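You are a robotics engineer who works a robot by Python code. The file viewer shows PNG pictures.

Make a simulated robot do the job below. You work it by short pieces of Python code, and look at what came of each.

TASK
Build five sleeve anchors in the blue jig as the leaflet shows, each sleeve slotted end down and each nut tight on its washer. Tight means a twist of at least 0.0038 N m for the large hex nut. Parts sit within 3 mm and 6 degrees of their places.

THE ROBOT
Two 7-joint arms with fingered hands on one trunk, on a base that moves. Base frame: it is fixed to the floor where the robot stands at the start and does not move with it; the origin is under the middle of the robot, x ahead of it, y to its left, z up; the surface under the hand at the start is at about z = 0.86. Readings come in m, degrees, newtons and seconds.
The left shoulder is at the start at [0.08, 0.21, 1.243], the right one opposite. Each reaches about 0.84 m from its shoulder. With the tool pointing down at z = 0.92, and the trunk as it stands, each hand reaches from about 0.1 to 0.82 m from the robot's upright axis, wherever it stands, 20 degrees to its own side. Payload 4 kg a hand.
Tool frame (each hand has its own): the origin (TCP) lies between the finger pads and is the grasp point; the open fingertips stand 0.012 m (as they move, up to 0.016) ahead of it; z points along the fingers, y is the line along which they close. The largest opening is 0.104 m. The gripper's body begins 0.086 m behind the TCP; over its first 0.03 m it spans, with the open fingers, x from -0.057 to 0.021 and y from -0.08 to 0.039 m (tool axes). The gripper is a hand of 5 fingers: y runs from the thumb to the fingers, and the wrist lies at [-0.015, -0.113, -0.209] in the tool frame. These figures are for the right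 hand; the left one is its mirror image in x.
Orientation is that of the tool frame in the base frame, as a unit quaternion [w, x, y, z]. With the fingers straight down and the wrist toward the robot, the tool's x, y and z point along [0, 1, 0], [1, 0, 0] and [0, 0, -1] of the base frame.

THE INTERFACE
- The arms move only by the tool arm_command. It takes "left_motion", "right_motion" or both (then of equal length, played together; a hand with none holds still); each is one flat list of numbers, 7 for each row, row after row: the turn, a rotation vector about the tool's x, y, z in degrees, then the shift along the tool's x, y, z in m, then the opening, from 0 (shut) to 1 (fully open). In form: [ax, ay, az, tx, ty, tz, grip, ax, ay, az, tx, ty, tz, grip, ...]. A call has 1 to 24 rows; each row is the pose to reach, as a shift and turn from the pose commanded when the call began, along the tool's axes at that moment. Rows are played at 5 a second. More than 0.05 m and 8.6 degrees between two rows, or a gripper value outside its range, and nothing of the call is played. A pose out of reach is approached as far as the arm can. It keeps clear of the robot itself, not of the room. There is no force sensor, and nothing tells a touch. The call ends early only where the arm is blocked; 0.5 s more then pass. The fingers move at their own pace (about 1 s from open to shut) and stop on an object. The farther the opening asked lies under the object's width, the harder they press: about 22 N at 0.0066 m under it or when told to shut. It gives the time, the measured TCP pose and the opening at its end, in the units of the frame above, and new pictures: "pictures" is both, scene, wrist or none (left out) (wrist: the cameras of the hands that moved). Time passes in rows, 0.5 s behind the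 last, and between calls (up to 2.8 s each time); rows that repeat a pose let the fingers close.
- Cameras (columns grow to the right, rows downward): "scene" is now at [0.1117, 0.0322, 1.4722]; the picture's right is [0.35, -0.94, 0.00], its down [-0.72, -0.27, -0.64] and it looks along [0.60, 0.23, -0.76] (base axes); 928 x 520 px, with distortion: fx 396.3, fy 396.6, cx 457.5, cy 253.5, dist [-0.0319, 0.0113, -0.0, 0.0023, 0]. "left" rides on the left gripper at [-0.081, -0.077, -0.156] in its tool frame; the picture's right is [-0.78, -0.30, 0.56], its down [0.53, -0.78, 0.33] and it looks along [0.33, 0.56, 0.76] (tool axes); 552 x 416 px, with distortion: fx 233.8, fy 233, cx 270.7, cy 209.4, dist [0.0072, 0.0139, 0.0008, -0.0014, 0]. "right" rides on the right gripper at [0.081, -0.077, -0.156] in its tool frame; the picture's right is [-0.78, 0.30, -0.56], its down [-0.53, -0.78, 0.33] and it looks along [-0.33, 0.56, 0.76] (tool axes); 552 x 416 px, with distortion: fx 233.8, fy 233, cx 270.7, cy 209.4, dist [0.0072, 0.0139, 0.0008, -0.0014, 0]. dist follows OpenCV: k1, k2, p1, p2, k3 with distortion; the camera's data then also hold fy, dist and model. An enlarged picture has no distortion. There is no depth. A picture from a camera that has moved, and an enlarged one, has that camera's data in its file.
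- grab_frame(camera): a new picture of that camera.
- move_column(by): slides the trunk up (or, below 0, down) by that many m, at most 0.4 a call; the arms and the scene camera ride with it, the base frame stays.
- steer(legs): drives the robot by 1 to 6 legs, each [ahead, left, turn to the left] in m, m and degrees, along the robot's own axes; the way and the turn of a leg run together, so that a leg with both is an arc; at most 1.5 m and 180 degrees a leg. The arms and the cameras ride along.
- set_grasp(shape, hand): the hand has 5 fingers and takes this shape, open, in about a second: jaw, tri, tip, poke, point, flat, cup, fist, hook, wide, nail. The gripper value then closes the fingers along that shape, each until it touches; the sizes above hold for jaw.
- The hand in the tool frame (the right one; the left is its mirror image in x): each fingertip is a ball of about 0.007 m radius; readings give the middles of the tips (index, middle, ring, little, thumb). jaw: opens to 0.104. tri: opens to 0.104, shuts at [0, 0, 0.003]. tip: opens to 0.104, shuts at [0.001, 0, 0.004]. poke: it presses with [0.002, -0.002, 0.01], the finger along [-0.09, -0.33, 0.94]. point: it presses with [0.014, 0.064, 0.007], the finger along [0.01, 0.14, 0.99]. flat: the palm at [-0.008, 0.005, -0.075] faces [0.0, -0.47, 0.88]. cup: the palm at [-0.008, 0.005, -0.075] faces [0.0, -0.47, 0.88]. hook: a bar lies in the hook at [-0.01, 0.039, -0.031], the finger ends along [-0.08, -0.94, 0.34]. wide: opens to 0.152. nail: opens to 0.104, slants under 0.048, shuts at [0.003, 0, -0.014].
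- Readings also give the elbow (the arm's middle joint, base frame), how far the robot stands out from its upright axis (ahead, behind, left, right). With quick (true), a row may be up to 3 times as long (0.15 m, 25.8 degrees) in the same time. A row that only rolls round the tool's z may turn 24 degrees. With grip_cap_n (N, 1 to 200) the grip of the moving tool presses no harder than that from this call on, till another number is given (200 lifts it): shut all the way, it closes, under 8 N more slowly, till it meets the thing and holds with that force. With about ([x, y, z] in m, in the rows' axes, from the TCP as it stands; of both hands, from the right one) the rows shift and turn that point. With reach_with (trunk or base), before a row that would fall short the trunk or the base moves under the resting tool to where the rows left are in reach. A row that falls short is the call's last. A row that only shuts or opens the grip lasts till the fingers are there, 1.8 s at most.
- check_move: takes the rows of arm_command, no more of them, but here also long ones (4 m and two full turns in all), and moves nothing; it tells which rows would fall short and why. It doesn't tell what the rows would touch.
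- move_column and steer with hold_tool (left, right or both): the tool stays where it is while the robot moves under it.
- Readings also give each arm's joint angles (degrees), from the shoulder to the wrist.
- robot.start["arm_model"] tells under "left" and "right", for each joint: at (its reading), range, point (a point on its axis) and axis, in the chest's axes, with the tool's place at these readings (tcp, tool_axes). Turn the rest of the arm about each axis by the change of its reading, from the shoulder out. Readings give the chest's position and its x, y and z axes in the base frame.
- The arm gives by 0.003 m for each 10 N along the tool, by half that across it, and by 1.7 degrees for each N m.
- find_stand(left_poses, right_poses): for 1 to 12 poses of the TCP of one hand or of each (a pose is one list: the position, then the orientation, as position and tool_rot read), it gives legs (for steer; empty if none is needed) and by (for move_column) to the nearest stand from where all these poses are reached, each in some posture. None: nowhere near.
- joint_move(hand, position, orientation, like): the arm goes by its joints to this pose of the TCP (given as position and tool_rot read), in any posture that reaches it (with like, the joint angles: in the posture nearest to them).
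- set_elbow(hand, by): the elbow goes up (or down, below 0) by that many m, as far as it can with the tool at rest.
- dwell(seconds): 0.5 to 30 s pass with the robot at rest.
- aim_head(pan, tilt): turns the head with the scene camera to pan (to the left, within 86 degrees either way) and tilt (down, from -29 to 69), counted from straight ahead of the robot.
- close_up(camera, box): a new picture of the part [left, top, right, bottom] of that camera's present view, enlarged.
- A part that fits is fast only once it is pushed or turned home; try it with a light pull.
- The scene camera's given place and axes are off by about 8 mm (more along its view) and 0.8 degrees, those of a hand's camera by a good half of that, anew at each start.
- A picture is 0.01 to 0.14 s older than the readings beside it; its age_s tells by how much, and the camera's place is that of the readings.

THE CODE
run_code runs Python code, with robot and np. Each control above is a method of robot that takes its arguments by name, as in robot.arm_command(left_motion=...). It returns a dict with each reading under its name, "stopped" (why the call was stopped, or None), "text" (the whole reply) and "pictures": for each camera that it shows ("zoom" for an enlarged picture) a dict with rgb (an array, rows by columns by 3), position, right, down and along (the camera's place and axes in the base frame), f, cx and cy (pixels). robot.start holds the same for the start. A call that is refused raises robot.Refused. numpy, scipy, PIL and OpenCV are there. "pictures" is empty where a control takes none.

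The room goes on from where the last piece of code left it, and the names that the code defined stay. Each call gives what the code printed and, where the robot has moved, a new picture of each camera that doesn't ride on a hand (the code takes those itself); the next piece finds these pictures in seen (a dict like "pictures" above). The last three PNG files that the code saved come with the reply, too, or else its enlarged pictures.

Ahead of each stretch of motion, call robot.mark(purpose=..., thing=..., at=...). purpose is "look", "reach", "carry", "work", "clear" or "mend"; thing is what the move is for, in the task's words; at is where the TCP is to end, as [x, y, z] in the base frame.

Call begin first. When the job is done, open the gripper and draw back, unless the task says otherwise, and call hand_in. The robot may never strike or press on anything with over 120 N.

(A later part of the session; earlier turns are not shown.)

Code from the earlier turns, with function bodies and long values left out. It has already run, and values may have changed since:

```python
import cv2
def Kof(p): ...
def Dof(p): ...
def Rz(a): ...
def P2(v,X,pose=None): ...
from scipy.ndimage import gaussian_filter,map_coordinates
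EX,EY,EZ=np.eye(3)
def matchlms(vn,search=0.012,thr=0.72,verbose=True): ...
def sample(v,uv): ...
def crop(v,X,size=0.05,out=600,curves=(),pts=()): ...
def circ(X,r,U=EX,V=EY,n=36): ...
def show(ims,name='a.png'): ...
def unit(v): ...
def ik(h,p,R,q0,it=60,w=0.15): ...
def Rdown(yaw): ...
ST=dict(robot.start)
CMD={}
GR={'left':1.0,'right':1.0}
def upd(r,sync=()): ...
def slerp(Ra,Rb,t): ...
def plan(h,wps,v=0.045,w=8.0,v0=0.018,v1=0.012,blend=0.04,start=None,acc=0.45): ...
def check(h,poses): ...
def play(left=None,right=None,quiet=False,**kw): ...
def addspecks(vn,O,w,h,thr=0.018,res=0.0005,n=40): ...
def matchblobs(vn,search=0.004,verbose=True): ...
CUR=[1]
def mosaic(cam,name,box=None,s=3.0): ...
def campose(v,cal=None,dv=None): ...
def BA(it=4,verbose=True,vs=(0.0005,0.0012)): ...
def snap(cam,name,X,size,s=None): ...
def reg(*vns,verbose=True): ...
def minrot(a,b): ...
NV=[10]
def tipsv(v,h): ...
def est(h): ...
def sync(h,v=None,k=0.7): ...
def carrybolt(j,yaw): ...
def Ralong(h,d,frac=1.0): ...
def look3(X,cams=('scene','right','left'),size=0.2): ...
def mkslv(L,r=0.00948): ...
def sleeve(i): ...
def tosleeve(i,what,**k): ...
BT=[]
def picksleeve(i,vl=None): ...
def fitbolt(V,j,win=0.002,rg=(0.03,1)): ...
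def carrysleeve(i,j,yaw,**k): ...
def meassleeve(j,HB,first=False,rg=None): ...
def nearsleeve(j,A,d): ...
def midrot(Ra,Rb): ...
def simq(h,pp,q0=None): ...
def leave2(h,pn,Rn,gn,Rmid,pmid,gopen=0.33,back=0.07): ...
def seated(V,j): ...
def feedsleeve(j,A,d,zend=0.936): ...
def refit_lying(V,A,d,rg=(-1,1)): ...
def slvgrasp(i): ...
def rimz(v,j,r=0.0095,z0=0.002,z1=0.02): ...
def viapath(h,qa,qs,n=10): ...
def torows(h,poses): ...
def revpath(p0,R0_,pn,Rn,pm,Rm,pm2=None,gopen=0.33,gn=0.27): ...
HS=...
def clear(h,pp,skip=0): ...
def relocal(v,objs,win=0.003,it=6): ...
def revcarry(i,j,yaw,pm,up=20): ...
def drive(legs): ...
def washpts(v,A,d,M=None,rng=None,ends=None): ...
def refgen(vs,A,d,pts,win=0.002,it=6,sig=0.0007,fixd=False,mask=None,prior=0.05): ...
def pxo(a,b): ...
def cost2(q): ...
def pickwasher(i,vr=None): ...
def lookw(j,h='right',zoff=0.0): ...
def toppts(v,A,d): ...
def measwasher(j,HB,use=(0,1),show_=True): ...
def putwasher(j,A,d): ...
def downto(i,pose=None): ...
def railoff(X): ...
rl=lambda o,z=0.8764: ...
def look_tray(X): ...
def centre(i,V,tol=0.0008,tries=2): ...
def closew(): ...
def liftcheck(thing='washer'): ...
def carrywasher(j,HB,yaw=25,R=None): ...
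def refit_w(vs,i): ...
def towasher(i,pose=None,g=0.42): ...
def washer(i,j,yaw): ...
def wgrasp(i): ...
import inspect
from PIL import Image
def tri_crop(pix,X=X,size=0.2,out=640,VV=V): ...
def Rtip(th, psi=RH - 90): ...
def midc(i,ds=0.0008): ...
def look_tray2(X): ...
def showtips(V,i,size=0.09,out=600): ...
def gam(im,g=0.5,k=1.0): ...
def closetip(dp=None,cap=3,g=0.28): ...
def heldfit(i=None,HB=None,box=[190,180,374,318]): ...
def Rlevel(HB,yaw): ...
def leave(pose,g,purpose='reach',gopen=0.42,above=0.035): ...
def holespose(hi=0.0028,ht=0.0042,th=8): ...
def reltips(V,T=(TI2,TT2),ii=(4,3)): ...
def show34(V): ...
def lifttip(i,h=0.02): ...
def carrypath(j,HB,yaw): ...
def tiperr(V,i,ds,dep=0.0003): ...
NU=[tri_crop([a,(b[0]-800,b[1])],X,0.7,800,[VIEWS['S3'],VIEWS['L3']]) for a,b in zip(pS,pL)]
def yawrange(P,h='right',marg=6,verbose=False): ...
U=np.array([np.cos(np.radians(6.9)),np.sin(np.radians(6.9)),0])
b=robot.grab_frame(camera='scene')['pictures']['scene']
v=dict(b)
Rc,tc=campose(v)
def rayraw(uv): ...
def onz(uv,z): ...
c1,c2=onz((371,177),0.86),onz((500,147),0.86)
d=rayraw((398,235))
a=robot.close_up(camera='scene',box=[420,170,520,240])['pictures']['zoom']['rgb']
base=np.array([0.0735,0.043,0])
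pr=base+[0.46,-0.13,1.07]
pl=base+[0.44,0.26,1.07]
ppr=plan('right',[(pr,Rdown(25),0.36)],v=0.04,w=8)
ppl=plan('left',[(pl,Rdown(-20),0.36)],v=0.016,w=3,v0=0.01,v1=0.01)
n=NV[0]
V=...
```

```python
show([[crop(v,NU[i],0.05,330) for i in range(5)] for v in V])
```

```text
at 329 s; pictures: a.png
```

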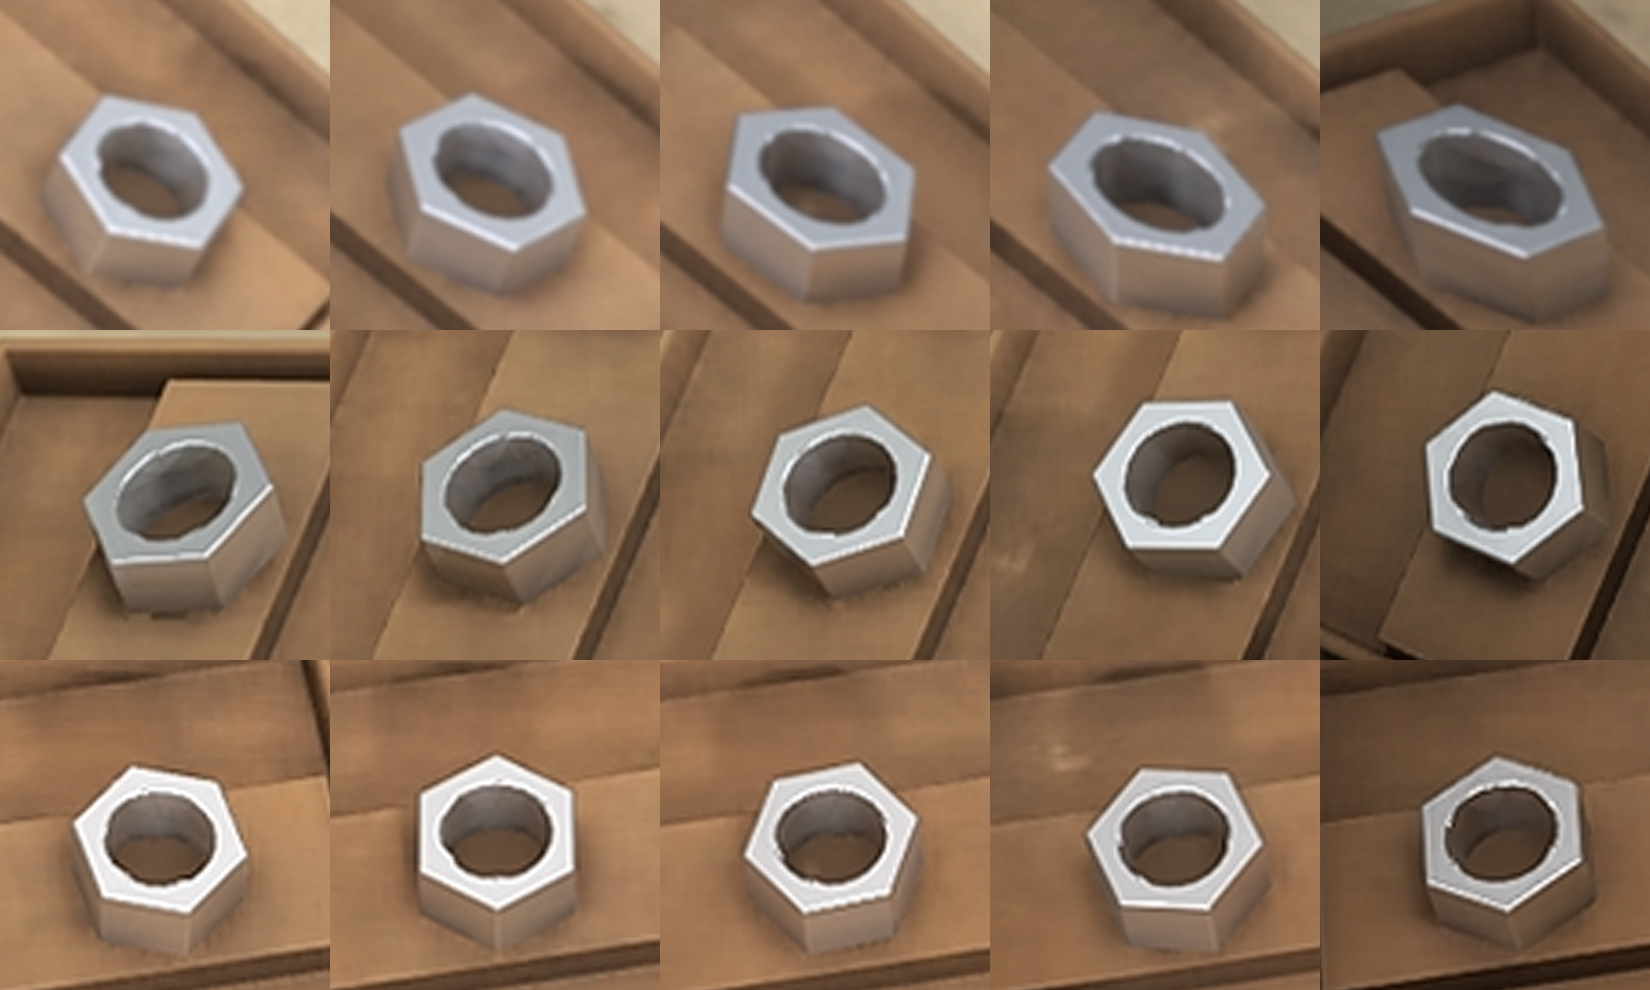

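```python
vs2=mosaic('scene',f'S{n}b',[600,130,928,400],4.0)
for v in (V[2],vs2): matchlms(v['name'],0.012,0.78);matchblobs(v['name'],0.006)
BA(it=3,verbose=[V[2]['name'],vs2['name']])
addspecks(V[2]['name'],(0.55,1.12),0.6,0.45,n=50)
for v in V[:2]: matchlms(v['name'],0.004,0.75)
BA(it=3,verbose=[v['name'] for v in V])
NS_=dict(af=0.024,h=0.014,ri=0.008)
def nutframe(d,phi):
    Q=minrot(EZ,d);return Q@Rz(phi)   # x = normal of a flat
def nutedges(v,A,d,phi,M=None):
    M=M or NS_;F=nutframe(d,phi);t=campose(v)[1];rc=M['af']/np.sqrt(3);L=[];T=[];K=[]
    cor=[np.array([rc*np.cos(a),rc*np.sin(a),0]) for a in np.radians(30+60*np.arange(6))]
    nor=[np.array([np.cos(a),np.sin(a),0]) for a in np.radians(60+60*np.arange(6))]
    w=F.T@(t-A);vis=[(w-nor[k]*M['af']/2)@nor[k]>0.08*np.linalg.norm(w) for k in range(6)];dz=np.array([0,0,-M['h']])
    for k in range(6):
        a,b=cor[k],cor[(k+1)%6]
        for s in np.linspace(0.15,0.85,6):
            L.append(a+(b-a)*s);T.append(unit(b-a));K.append(1 if vis[k] else 0)
            if vis[k]: L.append(a+(b-a)*s+dz);T.append(unit(b-a));K.append(2)
        if vis[k] or vis[k-1]:
            for s in np.linspace(0.2,0.8,4): L.append(a+dz*s);T.append(EZ);K.append(3)
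    a0=np.arctan2(w[1],w[0])
    for a in a0+np.radians(np.linspace(-75,75,12)): L.append(M['ri']*np.array([np.cos(a),np.sin(a),0]));T.append(np.array([-np.sin(a),np.cos(a),0]));K.append(4)
    L=np.array(L);X=A+L@F.T;N=np.cross(np.array(T)@F.T,X-t);N/=np.linalg.norm(N,axis=1)[:,None]
    return X,N,np.array(K),L,F
def fitnut(vs,A,d,phi,win=0.002,sig=0.0008,it=7,fixd=True,prior=0.05,dims=False,mask=None):
    A=np.array(A,float);M=dict(NS_);rs=np.arange(-win-0.0006,win+0.00061,0.00005)
    for k in range(it):
        J=[];GG=[];VI=[]
        for iv,v in enumerate(vs):
            X,N,K,L,F=nutedges(v,A,d,phi,M);tg=np.cross(N,unit(A-campose(v)[1]))
            im=sum(sample(v,P2(v,X[:,None]+tg[:,None]*o+N[:,None]*rs[None,:,None])) for o in(-0.0003,0,0.0003))/3
            y=gaussian_filter(np.sqrt(im+10),(0,2.5,0));G=np.linalg.norm(np.gradient(y,axis=1),axis=2)/0.05;G=G/(G+3)
            ok=im.sum(-1).min(1)>0
            if mask is not None: ok&=mask(v,X)
            dot=lambda Z:np.einsum('ij,ij->i',N,Z);Lr=(L*[1,1,0])@F.T
            J.append(np.c_[N,dot(np.cross(F[:,0],X-A)),dot(np.cross(F[:,1],X-A)),dot(np.cross(d,X-A)),dot(Lr)/M['af']*(K<4),(N@d)*L[:,2]/M['h'],dot(Lr)/M['ri']*(K==4)][ok]);GG.append(G[ok]**2);VI.append(np.full(ok.sum(),iv))
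        J=np.vstack(J);G=np.vstack(GG);VI=np.concatenate(VI);x=np.zeros(9);Pm=np.diag([prior]*3+[10 if fixd else 0.002]*2+[0.001]+[0.05 if dims else 1000]*3)
        for _ in range(12):
            wk=G*np.exp(-(rs[None,:]-(J@x)[:,None])**2/2/sig**2);W_=wk.sum(1)+1e-9;e=(wk*rs).sum(1)/W_;w=np.sqrt(W_/np.percentile(W_,70))
            x=np.linalg.lstsq(np.vstack([J*w[:,None],Pm]),np.r_[e*w,np.zeros(9)],rcond=None)[0]
        A=A+x[:3];d=unit(d+np.cross(x[3]*F[:,0]+x[4]*F[:,1],d));phi+=np.degrees(x[5]);sig=max(0.0002,sig*0.7)
        M=dict(af=M['af']+x[6],h=M['h']+x[7],ri=M['ri']+x[8])
    rr=e-J@x;good=w>0.6;inf=dict(n=[int((good&(VI==i)).sum()) for i in range(len(vs))],res=float(round(np.median(abs(rr[good]))*1000,3)),sc=round(float(np.mean(W_)),2))
    if dims: inf['M']={k:round(float(x)*1000,2) for k,x in M.items()}
    return A,d,phi,inf
cen=[[(152,170),(175,490-330),(160,838-660)],[(494-330,170),(502-330,484-330),(497-330,832-660)],[(823-660,176),(840-660,483-330),(832-660,837-660)],[(1160-990,184),(1181-990,475-330),(1176-990,840-660)],[(1492-1320,178),(1504-1320,476-330),(1503-1320,834-660)]]
NUT={}
for i in range(5):
    A0=tri_crop(cen[i],NU[i],0.05,330,V)
    bb=max([fitnut(V,A0,EZ,ph,dims=True) for ph in range(0,60,12)],key=lambda x:x[3]['sc']);NUT[i]=bb[:3];print(i,bb[0].round(4),round(bb[2]%60,1),bb[3])
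show([[crop(v,NUT[i][0],0.05,330,[nutedges(v,*NUT[i])[0]]) for i in range(5)] for v in V])
```

```text
S158 matched 22
S158 blobs 14; S158b matched 52
S158b blobs 9; scene [ 5.9 -0.2 -4.1] [ 0.55 -0.46 -0.68] sd [0.2 0.2 0.2]
left [-0.1 -5.6 10.4] [ 0.29  0.3  -0.02] sd [0.1 0.1 0.2]
right [ 3.2  1.5 -4.8] [ 0.22 -0.65 -0.18] sd [0.1 0.1 0.2]
{'table': (0.8601, 0.0002), 'hole': (0.8942, 0.0002)} {0: ([-0.4, -0.1], -0.0), 3: ([-0.5, 0.7], 0.0)}
S158 34 med mm 0.06 dv [ 0.08 -0.01  0.17] [-0.015  0.011 -0.003]
S158b 61 med mm 0.06 dv [-0.08  0.02  0.13] [-0.018  0.003  0.002]
S158 specks 10
R158 matched 3
L158 matched 6
scene [ 5.9 -0.2 -4.1] [ 0.55 -0.46 -0.68] sd [0.2 0.2 0.2]
left [-0.1 -5.5 10.4] [ 0.29  0.3  -0.02] sd [0.1 0.1 0.2]
right [ 3.2  1.5 -4.8] [ 0.22 -0.65 -0.18] sd [0.1 0.1 0.2]
{'table': (0.8601, 0.0002), 'hole': (0.8942, 0.0002)} {0: ([-0.3, -0.1], -0.0), 3: ([-0.5, 0.8], 0.01)}
R158 3 med mm 0.02 dv [-0.01 -0.06  0.05] [-0.006 -0.005 -0.001]
L158 6 med mm 0.1 dv [-0.06  0.22 -0.7 ] [0.069 0.066 0.001]
S158 41 med mm 0.06 dv [ 0.11 -0.1   0.19] [-0.014  0.008 -0.01 ]
0 [0.6085 1.0462 0.8854] 56.3 {'n': [48, 62, 53], 'res': 0.019, 'sc': 3.24, 'M': {'af': 23.52, 'h': 13.12, 'ri': 8.14}}
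1 [0.5928 1.0939 0.8855] 38.7 {'n': [48, 53, 53], 'res': 0.015, 'sc': 3.15, 'M': {'af': 23.49, 'h': 13.47, 'ri': 8.14}}
2 [0.5779 1.1407 0.8854] 21.7 {'n': [48, 56, 50], 'res': 0.024, 'sc': 3.32, 'M': {'af': 23.41, 'h': 13.28, 'ri': 8.17}}
3 [0.5625 1.1849 0.8854] 5.3 {'n': [47, 58, 50], 'res': 0.02, 'sc': 3.32, 'M': {'af': 23.37, 'h': 13.33, 'ri': 8.22}}
4 [0.5462 1.2364 0.8854] 47.7 {'n': [48, 51, 55], 'res': 0.014, 'sc': 3.55, 'M': {'af': 23.46, 'h': 13.58, 'ri': 8.27}}
at 329 s; pictures: a.png
```

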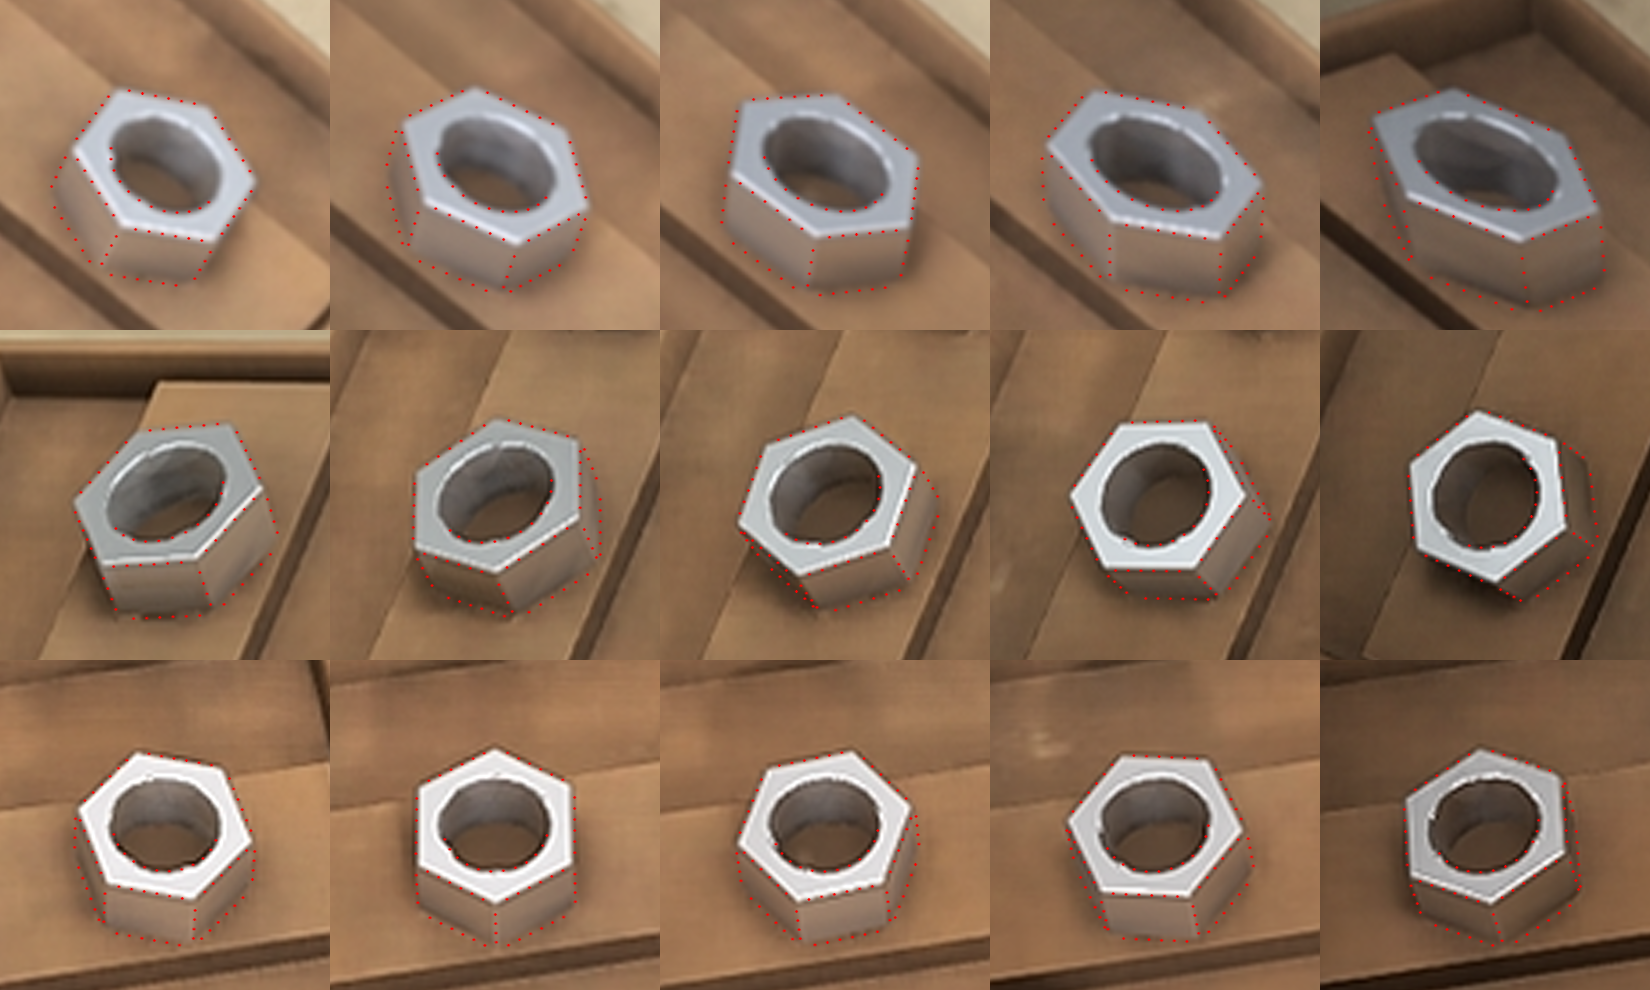

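```python
NS_=dict(af=0.02345,h=0.0133,ri=0.0082);NT=np.array([0,0,-0.0017])
b=robot.grab_frame(camera='scene')['pictures']['scene'];v=dict(b);v['cam']='scene';v['stand']=CUR[0];Rc,tc=campose(v)
print('leaflet bottom',onz((381,256),0.861),onz((563,260),0.861))
def nutyaw(phi,want): return phi+60*np.round((want-phi)/60)
def pickpath(h,i,want,g=0.35):
    R=Rdown(nutyaw(NUT[i][2],want));pg=NUT[i][0]-R@NT;p0,R0_=CMD[h]
    c=pg+(p0-pg)*0.1;c[2]=0.985
    return plan(h,[(c,slerp(R0_,R,0.95),g),(pg+[0,0,0.025],R),(pg,R)],v=0.035,v0=0.014,v1=0.006,blend=0.05,acc=0.4),pg,R
def handpts(h,p,R):
    S=HS.copy()
    if h=='right': S[:,0]*=-1
    return p+S[:,:3]@R.T,S[:,3]
def handgap(ppl,ppr):
    n=max(len(ppl),len(ppr));m=9
    for k in range(n):
        a,ra=handpts('left',*ppl[min(k,len(ppl)-1)][:2]);b,rb=handpts('right',*ppr[min(k,len(ppr)-1)][:2])
        m=min(m,(np.linalg.norm(a[:,None]-b[None],axis=2)-ra[:,None]-rb[None]).min())
    return round(m,3)
print(HS)
ppr,pgr,Rr=pickpath('right',0,45);ppl,pgl,Rl=pickpath('left',4,-15)
print(len(ppr),len(ppl),handgap(ppl,ppr),simq('right',ppr)[-1].round(),simq('left',ppl)[-1].round())
n_=max(len(ppl),len(ppr));ppl+=[ppl[-1]]*(n_-len(ppl));ppr+=[ppr[-1]]*(n_-len(ppr))
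print(robot.check_move(left_motion=torows('left',ppl),right_motion=torows('right',ppr))['text'][:300])
Image.fromarray(np.zeros((8,8,3),np.uint8)).save('a.png')
```

```text
leaflet bottom [0.6695 1.2725 0.861 ] [0.7203 0.8401 0.861 ]
[[ 0.     0.     0.     0.02 ]
 [-0.008  0.025 -0.02   0.014]
 [ 0.01   0.025 -0.02   0.014]
 [ 0.    -0.03  -0.02   0.014]
 [ 0.    -0.04  -0.06   0.02 ]
 [ 0.     0.035 -0.05   0.018]
 [ 0.027  0.01  -0.045  0.012]
 [ 0.042  0.01  -0.05   0.012]
 [ 0.04   0.02  -0.085  0.018]
 [ 0.     0.02  -0.09   0.022]
 [ 0.035 -0.02  -0.11   0.025]
 [ 0.    -0.035 -0.105  0.03 ]
 [ 0.015 -0.071 -0.153  0.04 ]
 [ 0.015 -0.113 -0.209  0.055]
 [-0.081 -0.077 -0.156  0.035]]
12 9 0.083 [-12.  38. -19.  35.  41. -44. -49.] [ 58.  11. -57.  75.  22. -46. -21.]
every row is in reach
left fingertips at the last pose, as now bent (base frame): [[0.572, 1.223, 0.879], [0.575, 1.239, 0.879], [0.547, 1.263, 0.939], [0.548, 1.275, 0.945], [0.523, 1.243, 0.88]]
right fingertips at the last pose, as now bent (base frame): [[0.616, 1.074, 0.88], [0.631, 1.065, 0.88
at 329 s; pictures: scene, a.png
```

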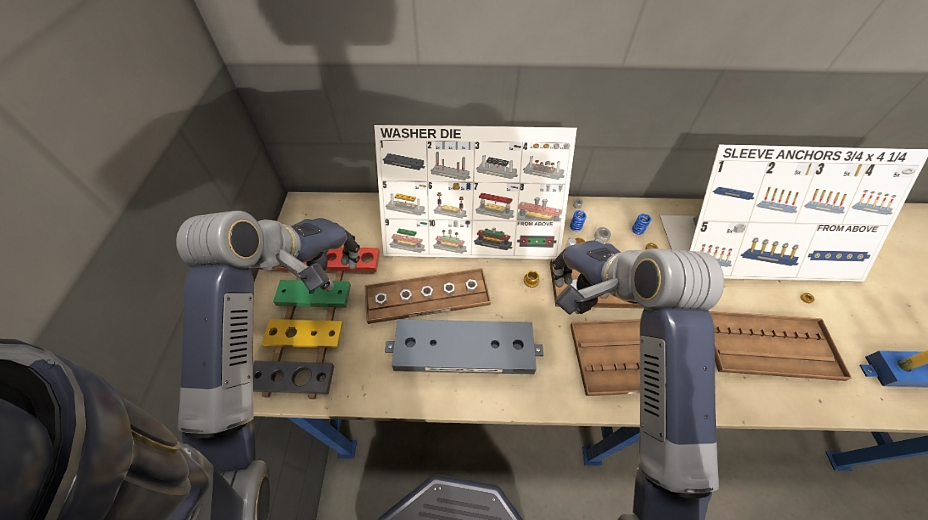

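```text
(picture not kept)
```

```python
robot.mark(purpose='reach',thing='hex nuts',at=list(pgr))
ppl=[(p,R,0.36) for p,R,g in ppl];ppr=[(p,R,0.36) for p,R,g in ppr]
play(left=ppl,right=ppr)
def handview(h,box=None,s=3.0):
    NV[0]+=1;v=mosaic(h,f'{h[0].upper()}{NV[0]}',box or ([184,170,368,308] if h=='right' else [184,170,368,308]),s);return v
def nutintool(h,A,d,phi,v=None,fixd=True,prior=0.3,others=()):
    v=v or handview(h);A,d,phi,inf=fitnut([v]+list(others),A,d,phi,win=0.0025,sig=0.001,fixd=fixd,prior=prior,it=8)
    _,p,R=tipsv(v,h);F=R.T@nutframe(d,phi);sp=(np.degrees(np.arctan2(F[0,0],F[1,0]))+30)%60-30
    print(h,'nut in tool',(R.T@(A-p)*1000).round(1),'axis',np.degrees((R.T@d)[:2]).round(1),'spin',round(sp,1),inf,'width',ST[h+'_grip_width'])
    return dict(v=v,A=A,d=d,phi=phi,p=p,R=R,inf=inf,t=R.T@(A-p),sp=sp)
def shownut(*ms,name='a.png',size=0.08,out=500):
    show([crop(m['v'],m['A'],size,out,[nutedges(m['v'],m['A'],m['d'],m['phi'])[0]]) for m in ms],name)
ml=nutintool('left',*NUT[4]);mr=nutintool('right',*NUT[0]);shownut(ml,mr)
print((ml['A']-NUT[4][0])*1000,(mr['A']-NUT[0][0])*1000)
```

```text
left t 332.6 p [0.5464 1.2373 0.8836] off mm [ 0.2  0.9 -0.1] deg [-0.14  0.18 -0.07] grip 0.0362 q [58.3, 10.8, -56.9, 75.9, 21.7, -46.6, -20.6]
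right t 332.6 p [0.6076 1.0508 0.8835] off mm [-0.9  4.6 -0.2] deg [-0.03 -0.11  0.15] grip 0.0384 q [-12.4, 37.2, -18.5, 37.0, 39.8, -44.1, -48.5]
left nut in tool [-1.  -0.3 -2.3] axis [-0.2 -0.1] spin 0.4 {'n': [60], 'res': 0.038, 'sc': 3.71} width 0.0362
right nut in tool [-1.4 -3.3 -4.4] axis [-0.   0.1] spin -0.3 {'n': [60], 'res': 0.01, 'sc': 4.19} width 0.0384
[-0.1603 -0.0927  0.3119] [-1.0272  0.1479  2.0901]
at 333 s; pictures: scene, a.png
```

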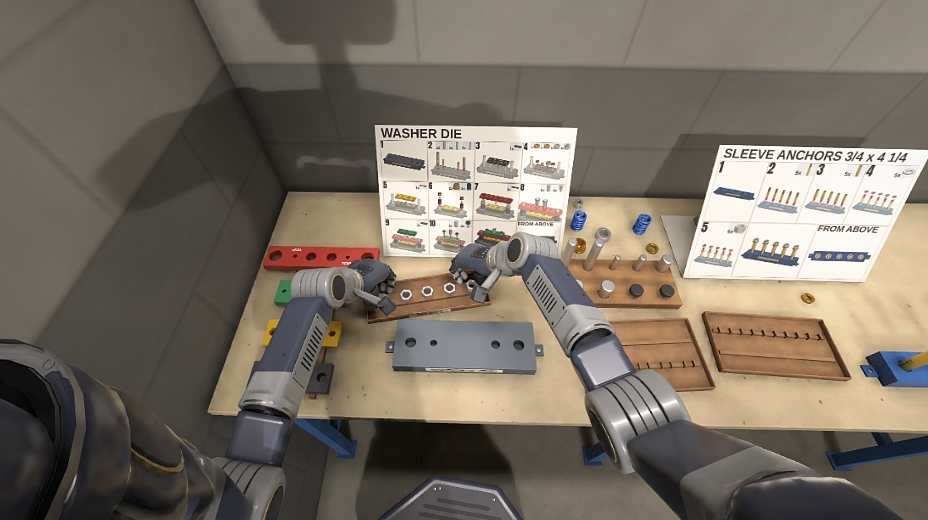

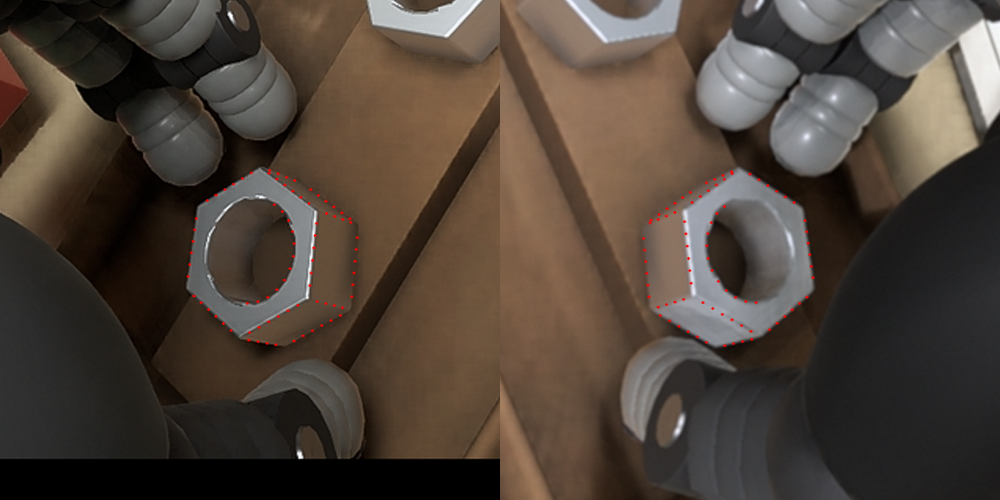

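```python
def onray(m,z):
    t=campose(m['v'])[1];A=t+(m['A']-t)*(z-t[2])/(m['A'][2]-t[2]);return A
def closepath(h,m,z,gs=(0.31,0.26,0.21,0.15)):
    A=onray(m,z);e=m['R'].T@(A-m['p'])-NT;print(h,'err in tool',(e*1000).round(1));CMD[h]=(m['p'],m['R'])
    e=e*0.8*(abs(e)>0.0009);p1=m['p']+m['R']@e
    return [(m['p']+(p1-m['p'])*0.7,m['R'],GR[h])]*int(np.linalg.norm(e)>0.002)+[(p1,m['R'],g) for g in gs]
cl=closepath('left',ml,0.8854);cr=closepath('right',mr,0.8854)
play(left=cl,right=cr,grip_cap_n=6)
ml=nutintool('left',*NUT[4]);mr=nutintool('right',*NUT[0]);shownut(ml,mr)
print(ST['left_fingertips'],ST['right_fingertips'])
```

```text
left err in tool [-0.8 -0.1 -0.3]
right err in tool [-2.5 -2.3 -0.6]
left t 335.2 p [0.5466 1.2372 0.884 ] off mm [0.1 0.  0.6] deg [ 0.05  0.04 -0.07] grip 0.0219 q [58.3, 10.8, -56.9, 75.9, 21.7, -46.7, -20.6]
right t 335.2 p [0.6091 1.0443 0.8835] off mm [ 0.4 -3.   0.4] deg [-0.08 -0.06 -0.03] grip 0.0223 q [-11.9, 37.2, -18.4, 37.1, 40.0, -44.4, -49.1]
left nut in tool [-1.2  1.8 -1.4] axis [-0.2 -0.1] spin -4.9 {'n': [54], 'res': 0.045, 'sc': 3.23} width 0.0219
right nut in tool [ 3.3  1.9 -3.3] axis [-0.1  0.1] spin 6.4 {'n': [51], 'res': 0.02, 'sc': 3.09} width 0.0223
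[[-0.0093, 0.0174, 0.0044], [0.0091, 0.0168, 0.0033], [0.0247, -0.0055, -0.0648], [0.0363, -0.0058, -0.0702], [-0.0006, -0.0171, 0.0022]] [[0.0074, 0.0185, 0.004], [-0.0092, 0.0161, 0.0032], [-0.0245, -0.007, -0.062], [-0.0357, -0.0075, -0.0678], [-0.0004, -0.0161, 0.0014]]
at 335 s; pictures: scene, a.png
```

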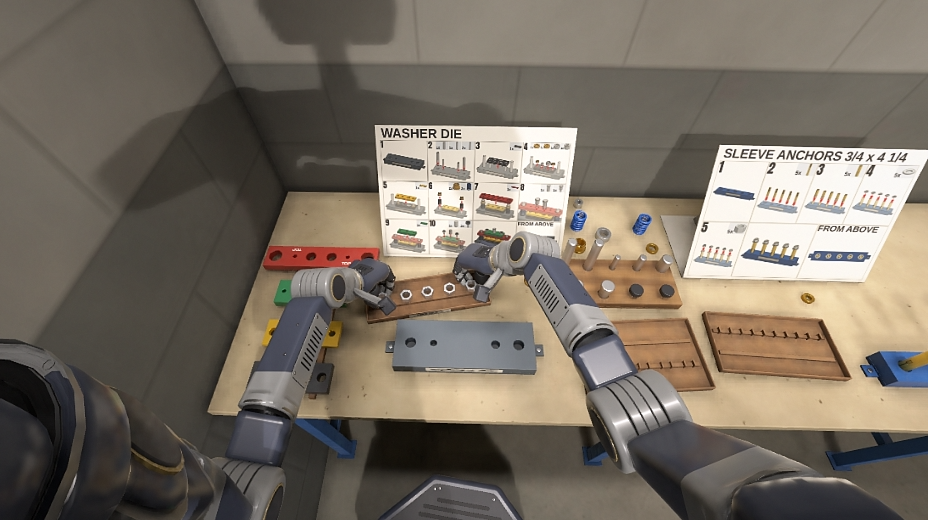

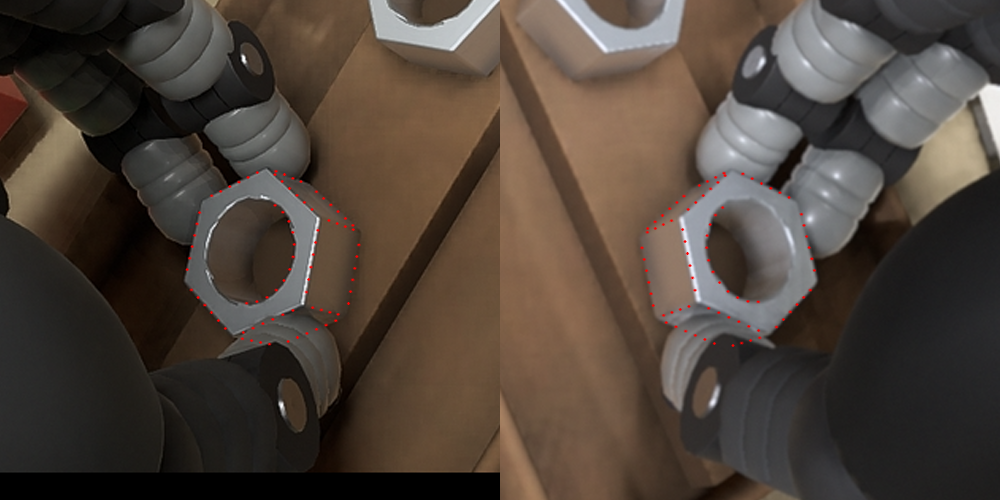

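```python
def basexy(): return np.array([*ST['robot x, y, heading'][:2],0])
def liftpath(h,tgt,R):
    p0,R0_=CMD[h];c=p0+(tgt-p0)*0.15;c[2]=1.0
    return plan(h,[(p0+[0,0,0.025],R0_),(c,slerp(R0_,R,0.2)),(tgt,R)],v=0.035,v0=0.005,v1=0.014,blend=0.05,acc=0.45)
HN={}
for h,m in(('left',ml),('right',mr)): HN[h]=(m['R'].T@(onray(m,0.8854)-m['p']),m['R'].T@nutframe(m['d'],m['phi']))
bs=basexy();pr=bs+[0.46,-0.13,1.05];pl=bs+[0.44,0.24,1.05]
ppr=liftpath('right',pr,Rdown(56));ppl=liftpath('left',pl,Rdown(-20))
print(handgap(ppl,ppr),len(ppl),len(ppr))
robot.mark(purpose='carry',thing='hex nuts',at=list(pr));play(left=ppl,right=ppr)
def heldnut(h,v=None,others=(),fixd=False,prior=0.3):
    v=v or handview(h);_,p,R=tipsv(v,h);F=R@HN[h][1];d=F[:,2];G=minrot(EZ,d).T@F;phi=np.degrees(np.arctan2(G[1,0],G[0,0]))
    return nutintool(h,p+R@HN[h][0],d,phi,v,fixd,prior,others)
ml=heldnut('left');mr=heldnut('right');shownut(ml,mr);print(ST['stands out'])
```

```text
0.084 9 12
left t 338.5 p [0.4901 1.2484 1.0502] off mm [1.7 0.5 0.2] deg [ 0.04 -0.25 -0.1 ] grip 0.0201 q [68.9, 8.8, -54.9, 110.1, 25.8, -82.1, -27.8]
right t 338.5 p [0.5085 0.8767 1.0523] off mm [ 0.1 -1.2  2.3] deg [ 0.07  0.22 -0.18] grip 0.0193 q [14.5, 17.0, -12.9, 97.4, 34.5, -91.4, -49.8]
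left nut in tool [-1.4  1.  -1.1] axis [ 1.8 -0.8] spin -4.8 {'n': [60], 'res': 0.029, 'sc': 3.18} width 0.0201
right nut in tool [ 2.8  1.2 -1.6] axis [-0.4  1.4] spin 7.9 {'n': [69], 'res': 0.027, 'sc': 2.71} width 0.0193
[0.529, 0.27, 0.343, 0.288]
at 339 s; pictures: scene, a.png
```

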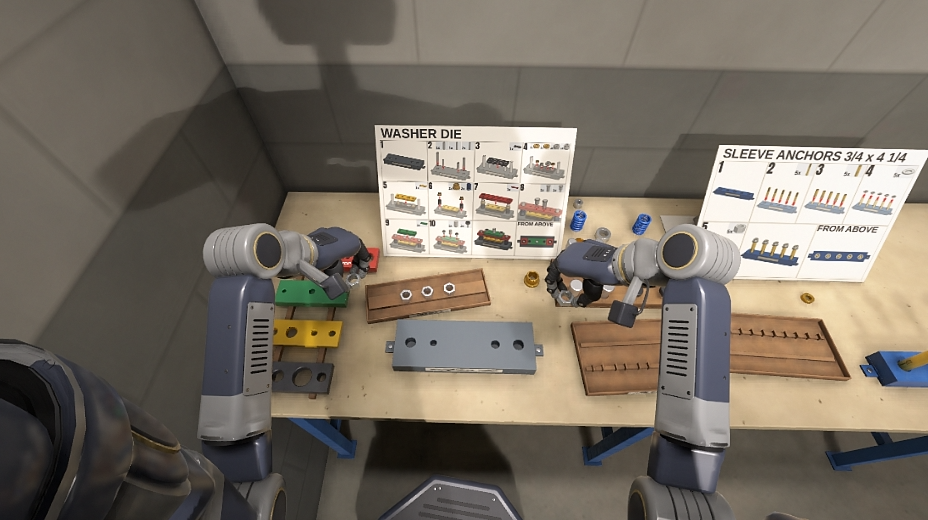

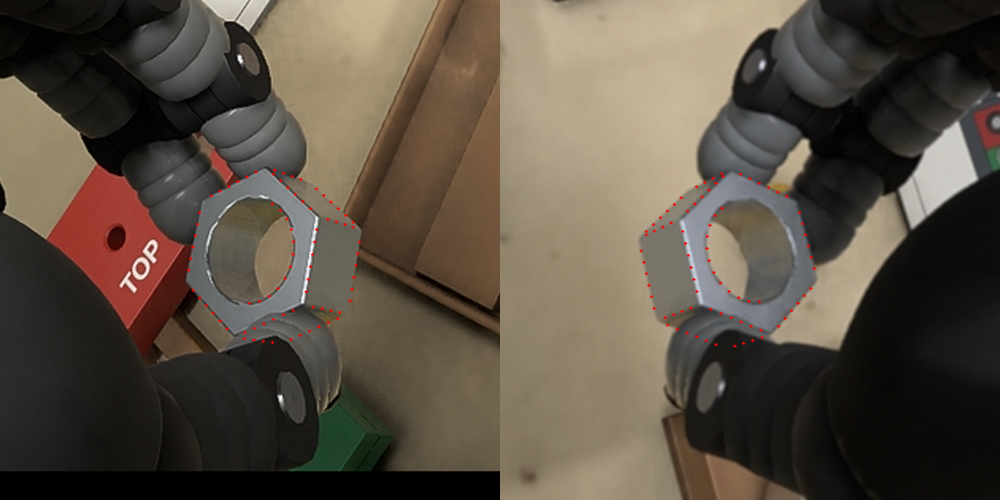

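```python
for h,m in(('left',ml),('right',mr)): HN[h]=(m['t'],m['R'].T@nutframe(m['d'],m['phi']))
def goto(x,y,purpose,thing):
    bx,by,hd=ST['robot x, y, heading'];dl=Rz(-hd)@np.array([x-bx,y-by,0])
    robot.mark(purpose=purpose,thing=thing,at=list(CMD['right'][0]+[x-bx,y-by,0]))
    drive([[float(dl[0]),float(dl[1]),0]])
    NV[0]+=1;n=NV[0]
    V=[mosaic('right',f'R{n}',[0,0,552,416],3.0),mosaic('left',f'L{n}',[0,0,552,416],3.0),mosaic('scene',f'S{n}',[200,100,800,420],4.0)]
    matchlms(V[2]['name'],0.01,0.78);matchblobs(V[2]['name'],0.006);BA(it=3,verbose=False)
    reg(*[v['name'] for v in V])
    for h in('left','right'): CMD[h]=est(h)
    return V
V=goto(0.08,0.065,'carry','hex nuts')
ml=heldnut('left',V[1]);mr=heldnut('right',V[0])
show([crop(v,BT[2],0.4,640,[circ(B,0.0066) for B in BT]) for v in V])
```

```text
None [0.0724, 0.0518, -0.8] t 343.8
S165 matched 52
S165 blobs 31; scene [ 5.9 -0.2 -4.1] [ 0.55 -0.46 -0.68] sd [0.2 0.2 0.2]
left [-0.1 -5.5 10.4] [ 0.29  0.3  -0.02] sd [0.1 0.1 0.2]
right [ 3.2  1.5 -4.8] [ 0.22 -0.65 -0.17] sd [0.1 0.1 0.2]
{'table': (0.8601, 0.0001), 'hole': (0.8942, 0.0002)} {0: ([-0.3, -0.1], -0.0), 4: ([-0.8, 0.1], 0.05)}
R165 62 med mm 0.09 dv [ 0.05  0.07 -0.24] [0.033 0.098 0.001]
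L165 54 med mm 0.06 dv [-0.3   0.15  0.64] [-0.025  0.011 -0.002]
S165 83 med mm 0.07 dv [ 0.24 -0.22 -0.09] [ 0.006 -0.001 -0.036]
left nut in tool [-1.8  1.3 -1.9] axis [ 1.4 -0.9] spin -4.9 {'n': [66], 'res': 0.034, 'sc': 3.23} width 0.0201
right nut in tool [ 3.7  1.4 -2.4] axis [-0.6  1.2] spin 6.8 {'n': [64], 'res': 0.021, 'sc': 2.93} width 0.0194
at 344 s; pictures: scene, a.png
```

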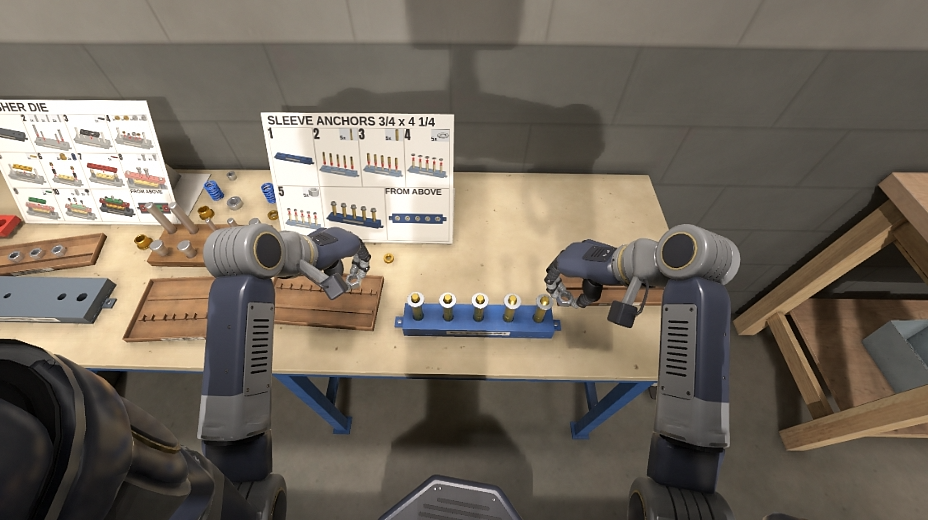

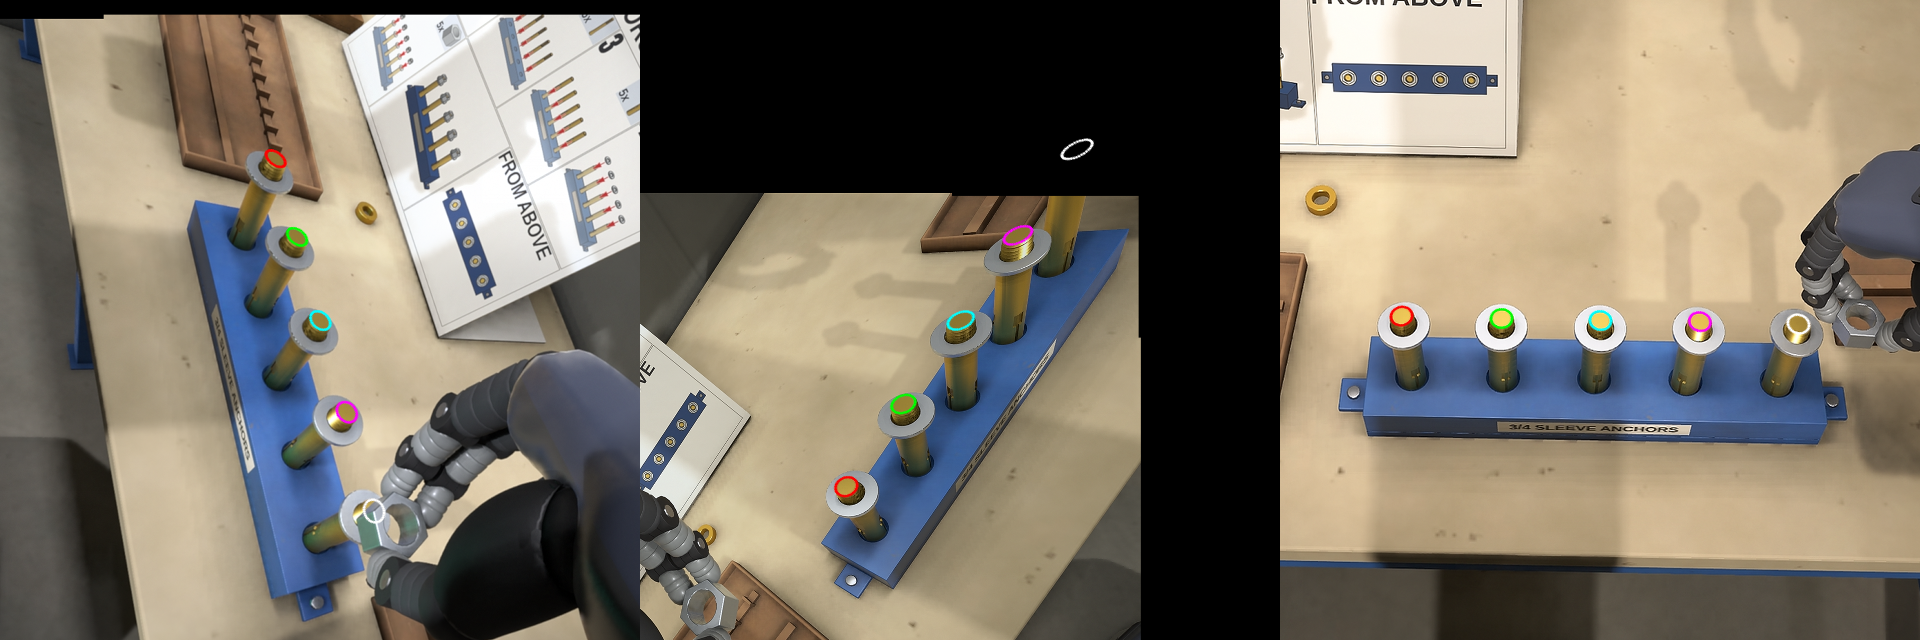

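```python
def refreshBT(V,js,apply=True):
    for j in js:
        vs=[v for v in V if (lambda uv,s:40<uv[0]<s[1]-40 and 40<uv[1]<s[0]-40)(P2(v,BT[j]),v['rgb'].shape)]
        A,d,inf=refgen(vs,BT[j],EZ,toppts,win=0.0015,sig=0.0005,fixd=True);print(j,((A-BT[j])*1000).round(1),inf)
        if apply: BT[j]=A
refreshBT(V,range(5),False)
mr=heldnut('right',V[0],others=[V[2]],prior=0.05)
show([crop(v,mr['A'],0.07,500,[nutedges(v,mr['A'],mr['d'],mr['phi'])[0]]) for v in (V[0],V[2])])
for y0,y1 in((130,-50),(120,-60),(160,-80)):
    P_=BT[4]+[0,0,0.012]
    pp=plan('right',[(P_,Rdown(y0))])+[(P_,Rdown(y),0.15) for y in np.linspace(y0,y1,13)[1:]]
    q=simq('right',pp);print(y0,y1,q[-13].round(),q[-1].round(),check('right',pp)[:150])
```

```text
0 [ 0.5  0.2 -0.1] {'n': [14, 32, 36], 'res': 0.039, 'sc': 3.34}
1 [ 0.7  0.  -0.9] {'n': [20, 28, 36], 'res': 0.034, 'sc': 3.34}
2 [ 0.7  0.1 -0.7] {'n': [22, 24, 35], 'res': 0.031, 'sc': 3.18}
3 [ 0.6  0.  -0.2] {'n': [24, 20, 32], 'res': 0.046, 'sc': 2.81}
4 [ 0.5 -0.1  0.1] {'n': [16, 32], 'res': 0.041, 'sc': 2.01}
right nut in tool [ 3.6  1.3 -2.1] axis [-1.2 -0. ] spin 8.2 {'n': [62, 62], 'res': 0.031, 'sc': 3.07} width 0.0194
130 -50 [   7.   48.  -28.   41.   53. -104. -117.] [-14.  22. -21.  79. -29. -94.  79.] every row is in reach
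right fingertips at the last pose, as now bent (base frame): [[0.587, -0.064, 0.984], [0.572, -0.073, 0.984], [0.546, -0.069, 1.
120 -60 [   9.   44.  -25.   47.   52. -101. -108.] [-17.  25. -19.  75. -30. -99.  88.] every row is in reach
right fingertips at the last pose, as now bent (base frame): [[0.585, -0.067, 0.984], [0.569, -0.074, 0.984], [0.545, -0.065, 1.
160 -80 [  -1.   58.  -37.   24.   53. -109. -143.] [ -19.   33.  -18.   64.  -26. -109.  107.] every row is in reach
right fingertips at the last pose, as now bent (base frame): [[0.581, -0.072, 0.984], [0.564, -0.073, 0.984], [0.543, -0.056, 1.
at 344 s; pictures: scene, a.png
```

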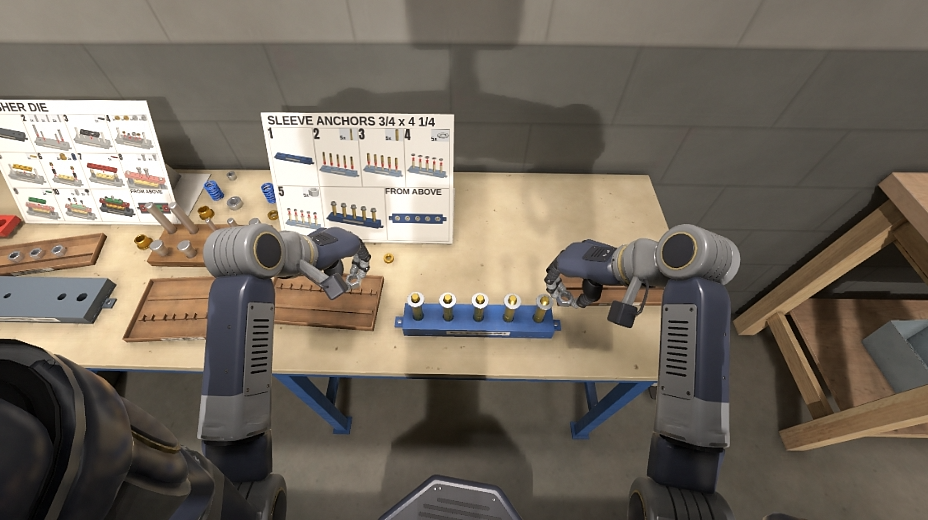

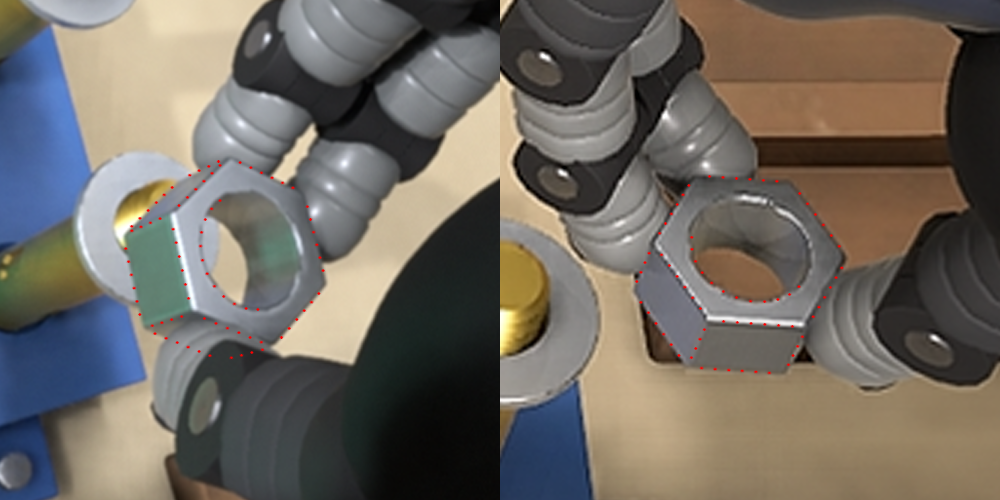

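```python
for j in range(5): BT[j]=BT[j]+np.array([0.0005,0,-0.0002])
HN['right']=(mr['t'],mr['R'].T@nutframe(mr['d'],mr['phi']))
def overbolt(h,j,yaw,gap=0.005):
    R=Rdown(yaw);pt=BT[j]+[0,0,gap+NS_['h']]-R@HN[h][0];p0,R0_=CMD[h];c=pt+(p0-pt)*0.15;c[2]=max(pt[2]+0.025,min(p0[2],1.04))
    return plan(h,[(c,slerp(R0_,R,0.9)),(pt+[0,0,0.012],R),(pt,R)],v=0.035,v0=0.014,v1=0.005,blend=0.03,acc=0.4),pt
pp,pt=overbolt('right',4,125);print(len(pp),check('right',pp)[:30])
robot.mark(purpose='carry',thing='hex nut',at=list(pt));play(right=pp)
def lookn(j,h,other=False):
    o='left' if h=='right' else 'right';NV[0]+=1;n=NV[0];X=BT[j]+[0,0,0.005]
    V=[mosaic(h,f'{h[0].upper()}{n}',[140,100,416,308],4.0),snap('scene',f'S{n}',X,0.24,6.0)]
    if other: V.append(snap(o,f'{o[0].upper()}{n}',X,0.16,5.0))
    for v in V: matchlms(v['name'],0.004,0.78,False);matchblobs(v['name'],0.003,False)
    BA(it=3,verbose=False);return V
def measnut(j,h,use=(1,),other=False,fixd=False):
    V=lookn(j,h,other);m=heldnut(h,V[0],others=[V[i] for i in use],prior=0.05 if use else 0.3,fixd=fixd)
    Bm=m['A']-m['d']*NS_['h'];print('bottom vs bolt top',((Bm-BT[j])*1000).round(1),'tilt',np.degrees(m['d'][:2]).round(1),'phi',round(m['phi']%60,1))
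    show([crop(v,BT[j]+[0,0,0.005],0.08,550,[nutedges(v,m['A'],m['d'],m['phi'])[0],circ(BT[j],0.0066)]) for v in V]);m['V']=V;return m
m=measnut(4,'right')
```

```text
13 every row is in reach
right fi
right t 346.7 p [ 0.5714 -0.0555  0.9919] off mm [-1.4 -0.4  0.1] deg [ 0.14 -0.07 -0.14] grip 0.0193 q [7.0, 46.2, -24.1, 44.5, 51.1, -103.5, -112.5]
right nut in tool [ 3.3  1.5 -2.2] axis [-1.9  1.7] spin 8.4 {'n': [58, 36], 'res': 0.036, 'sc': 2.67} width 0.0193
bottom vs bolt top [ 0.2 -0.1  4.5] tilt [0.5 2.2] phi 13.2
at 347 s; pictures: scene, a.png
```

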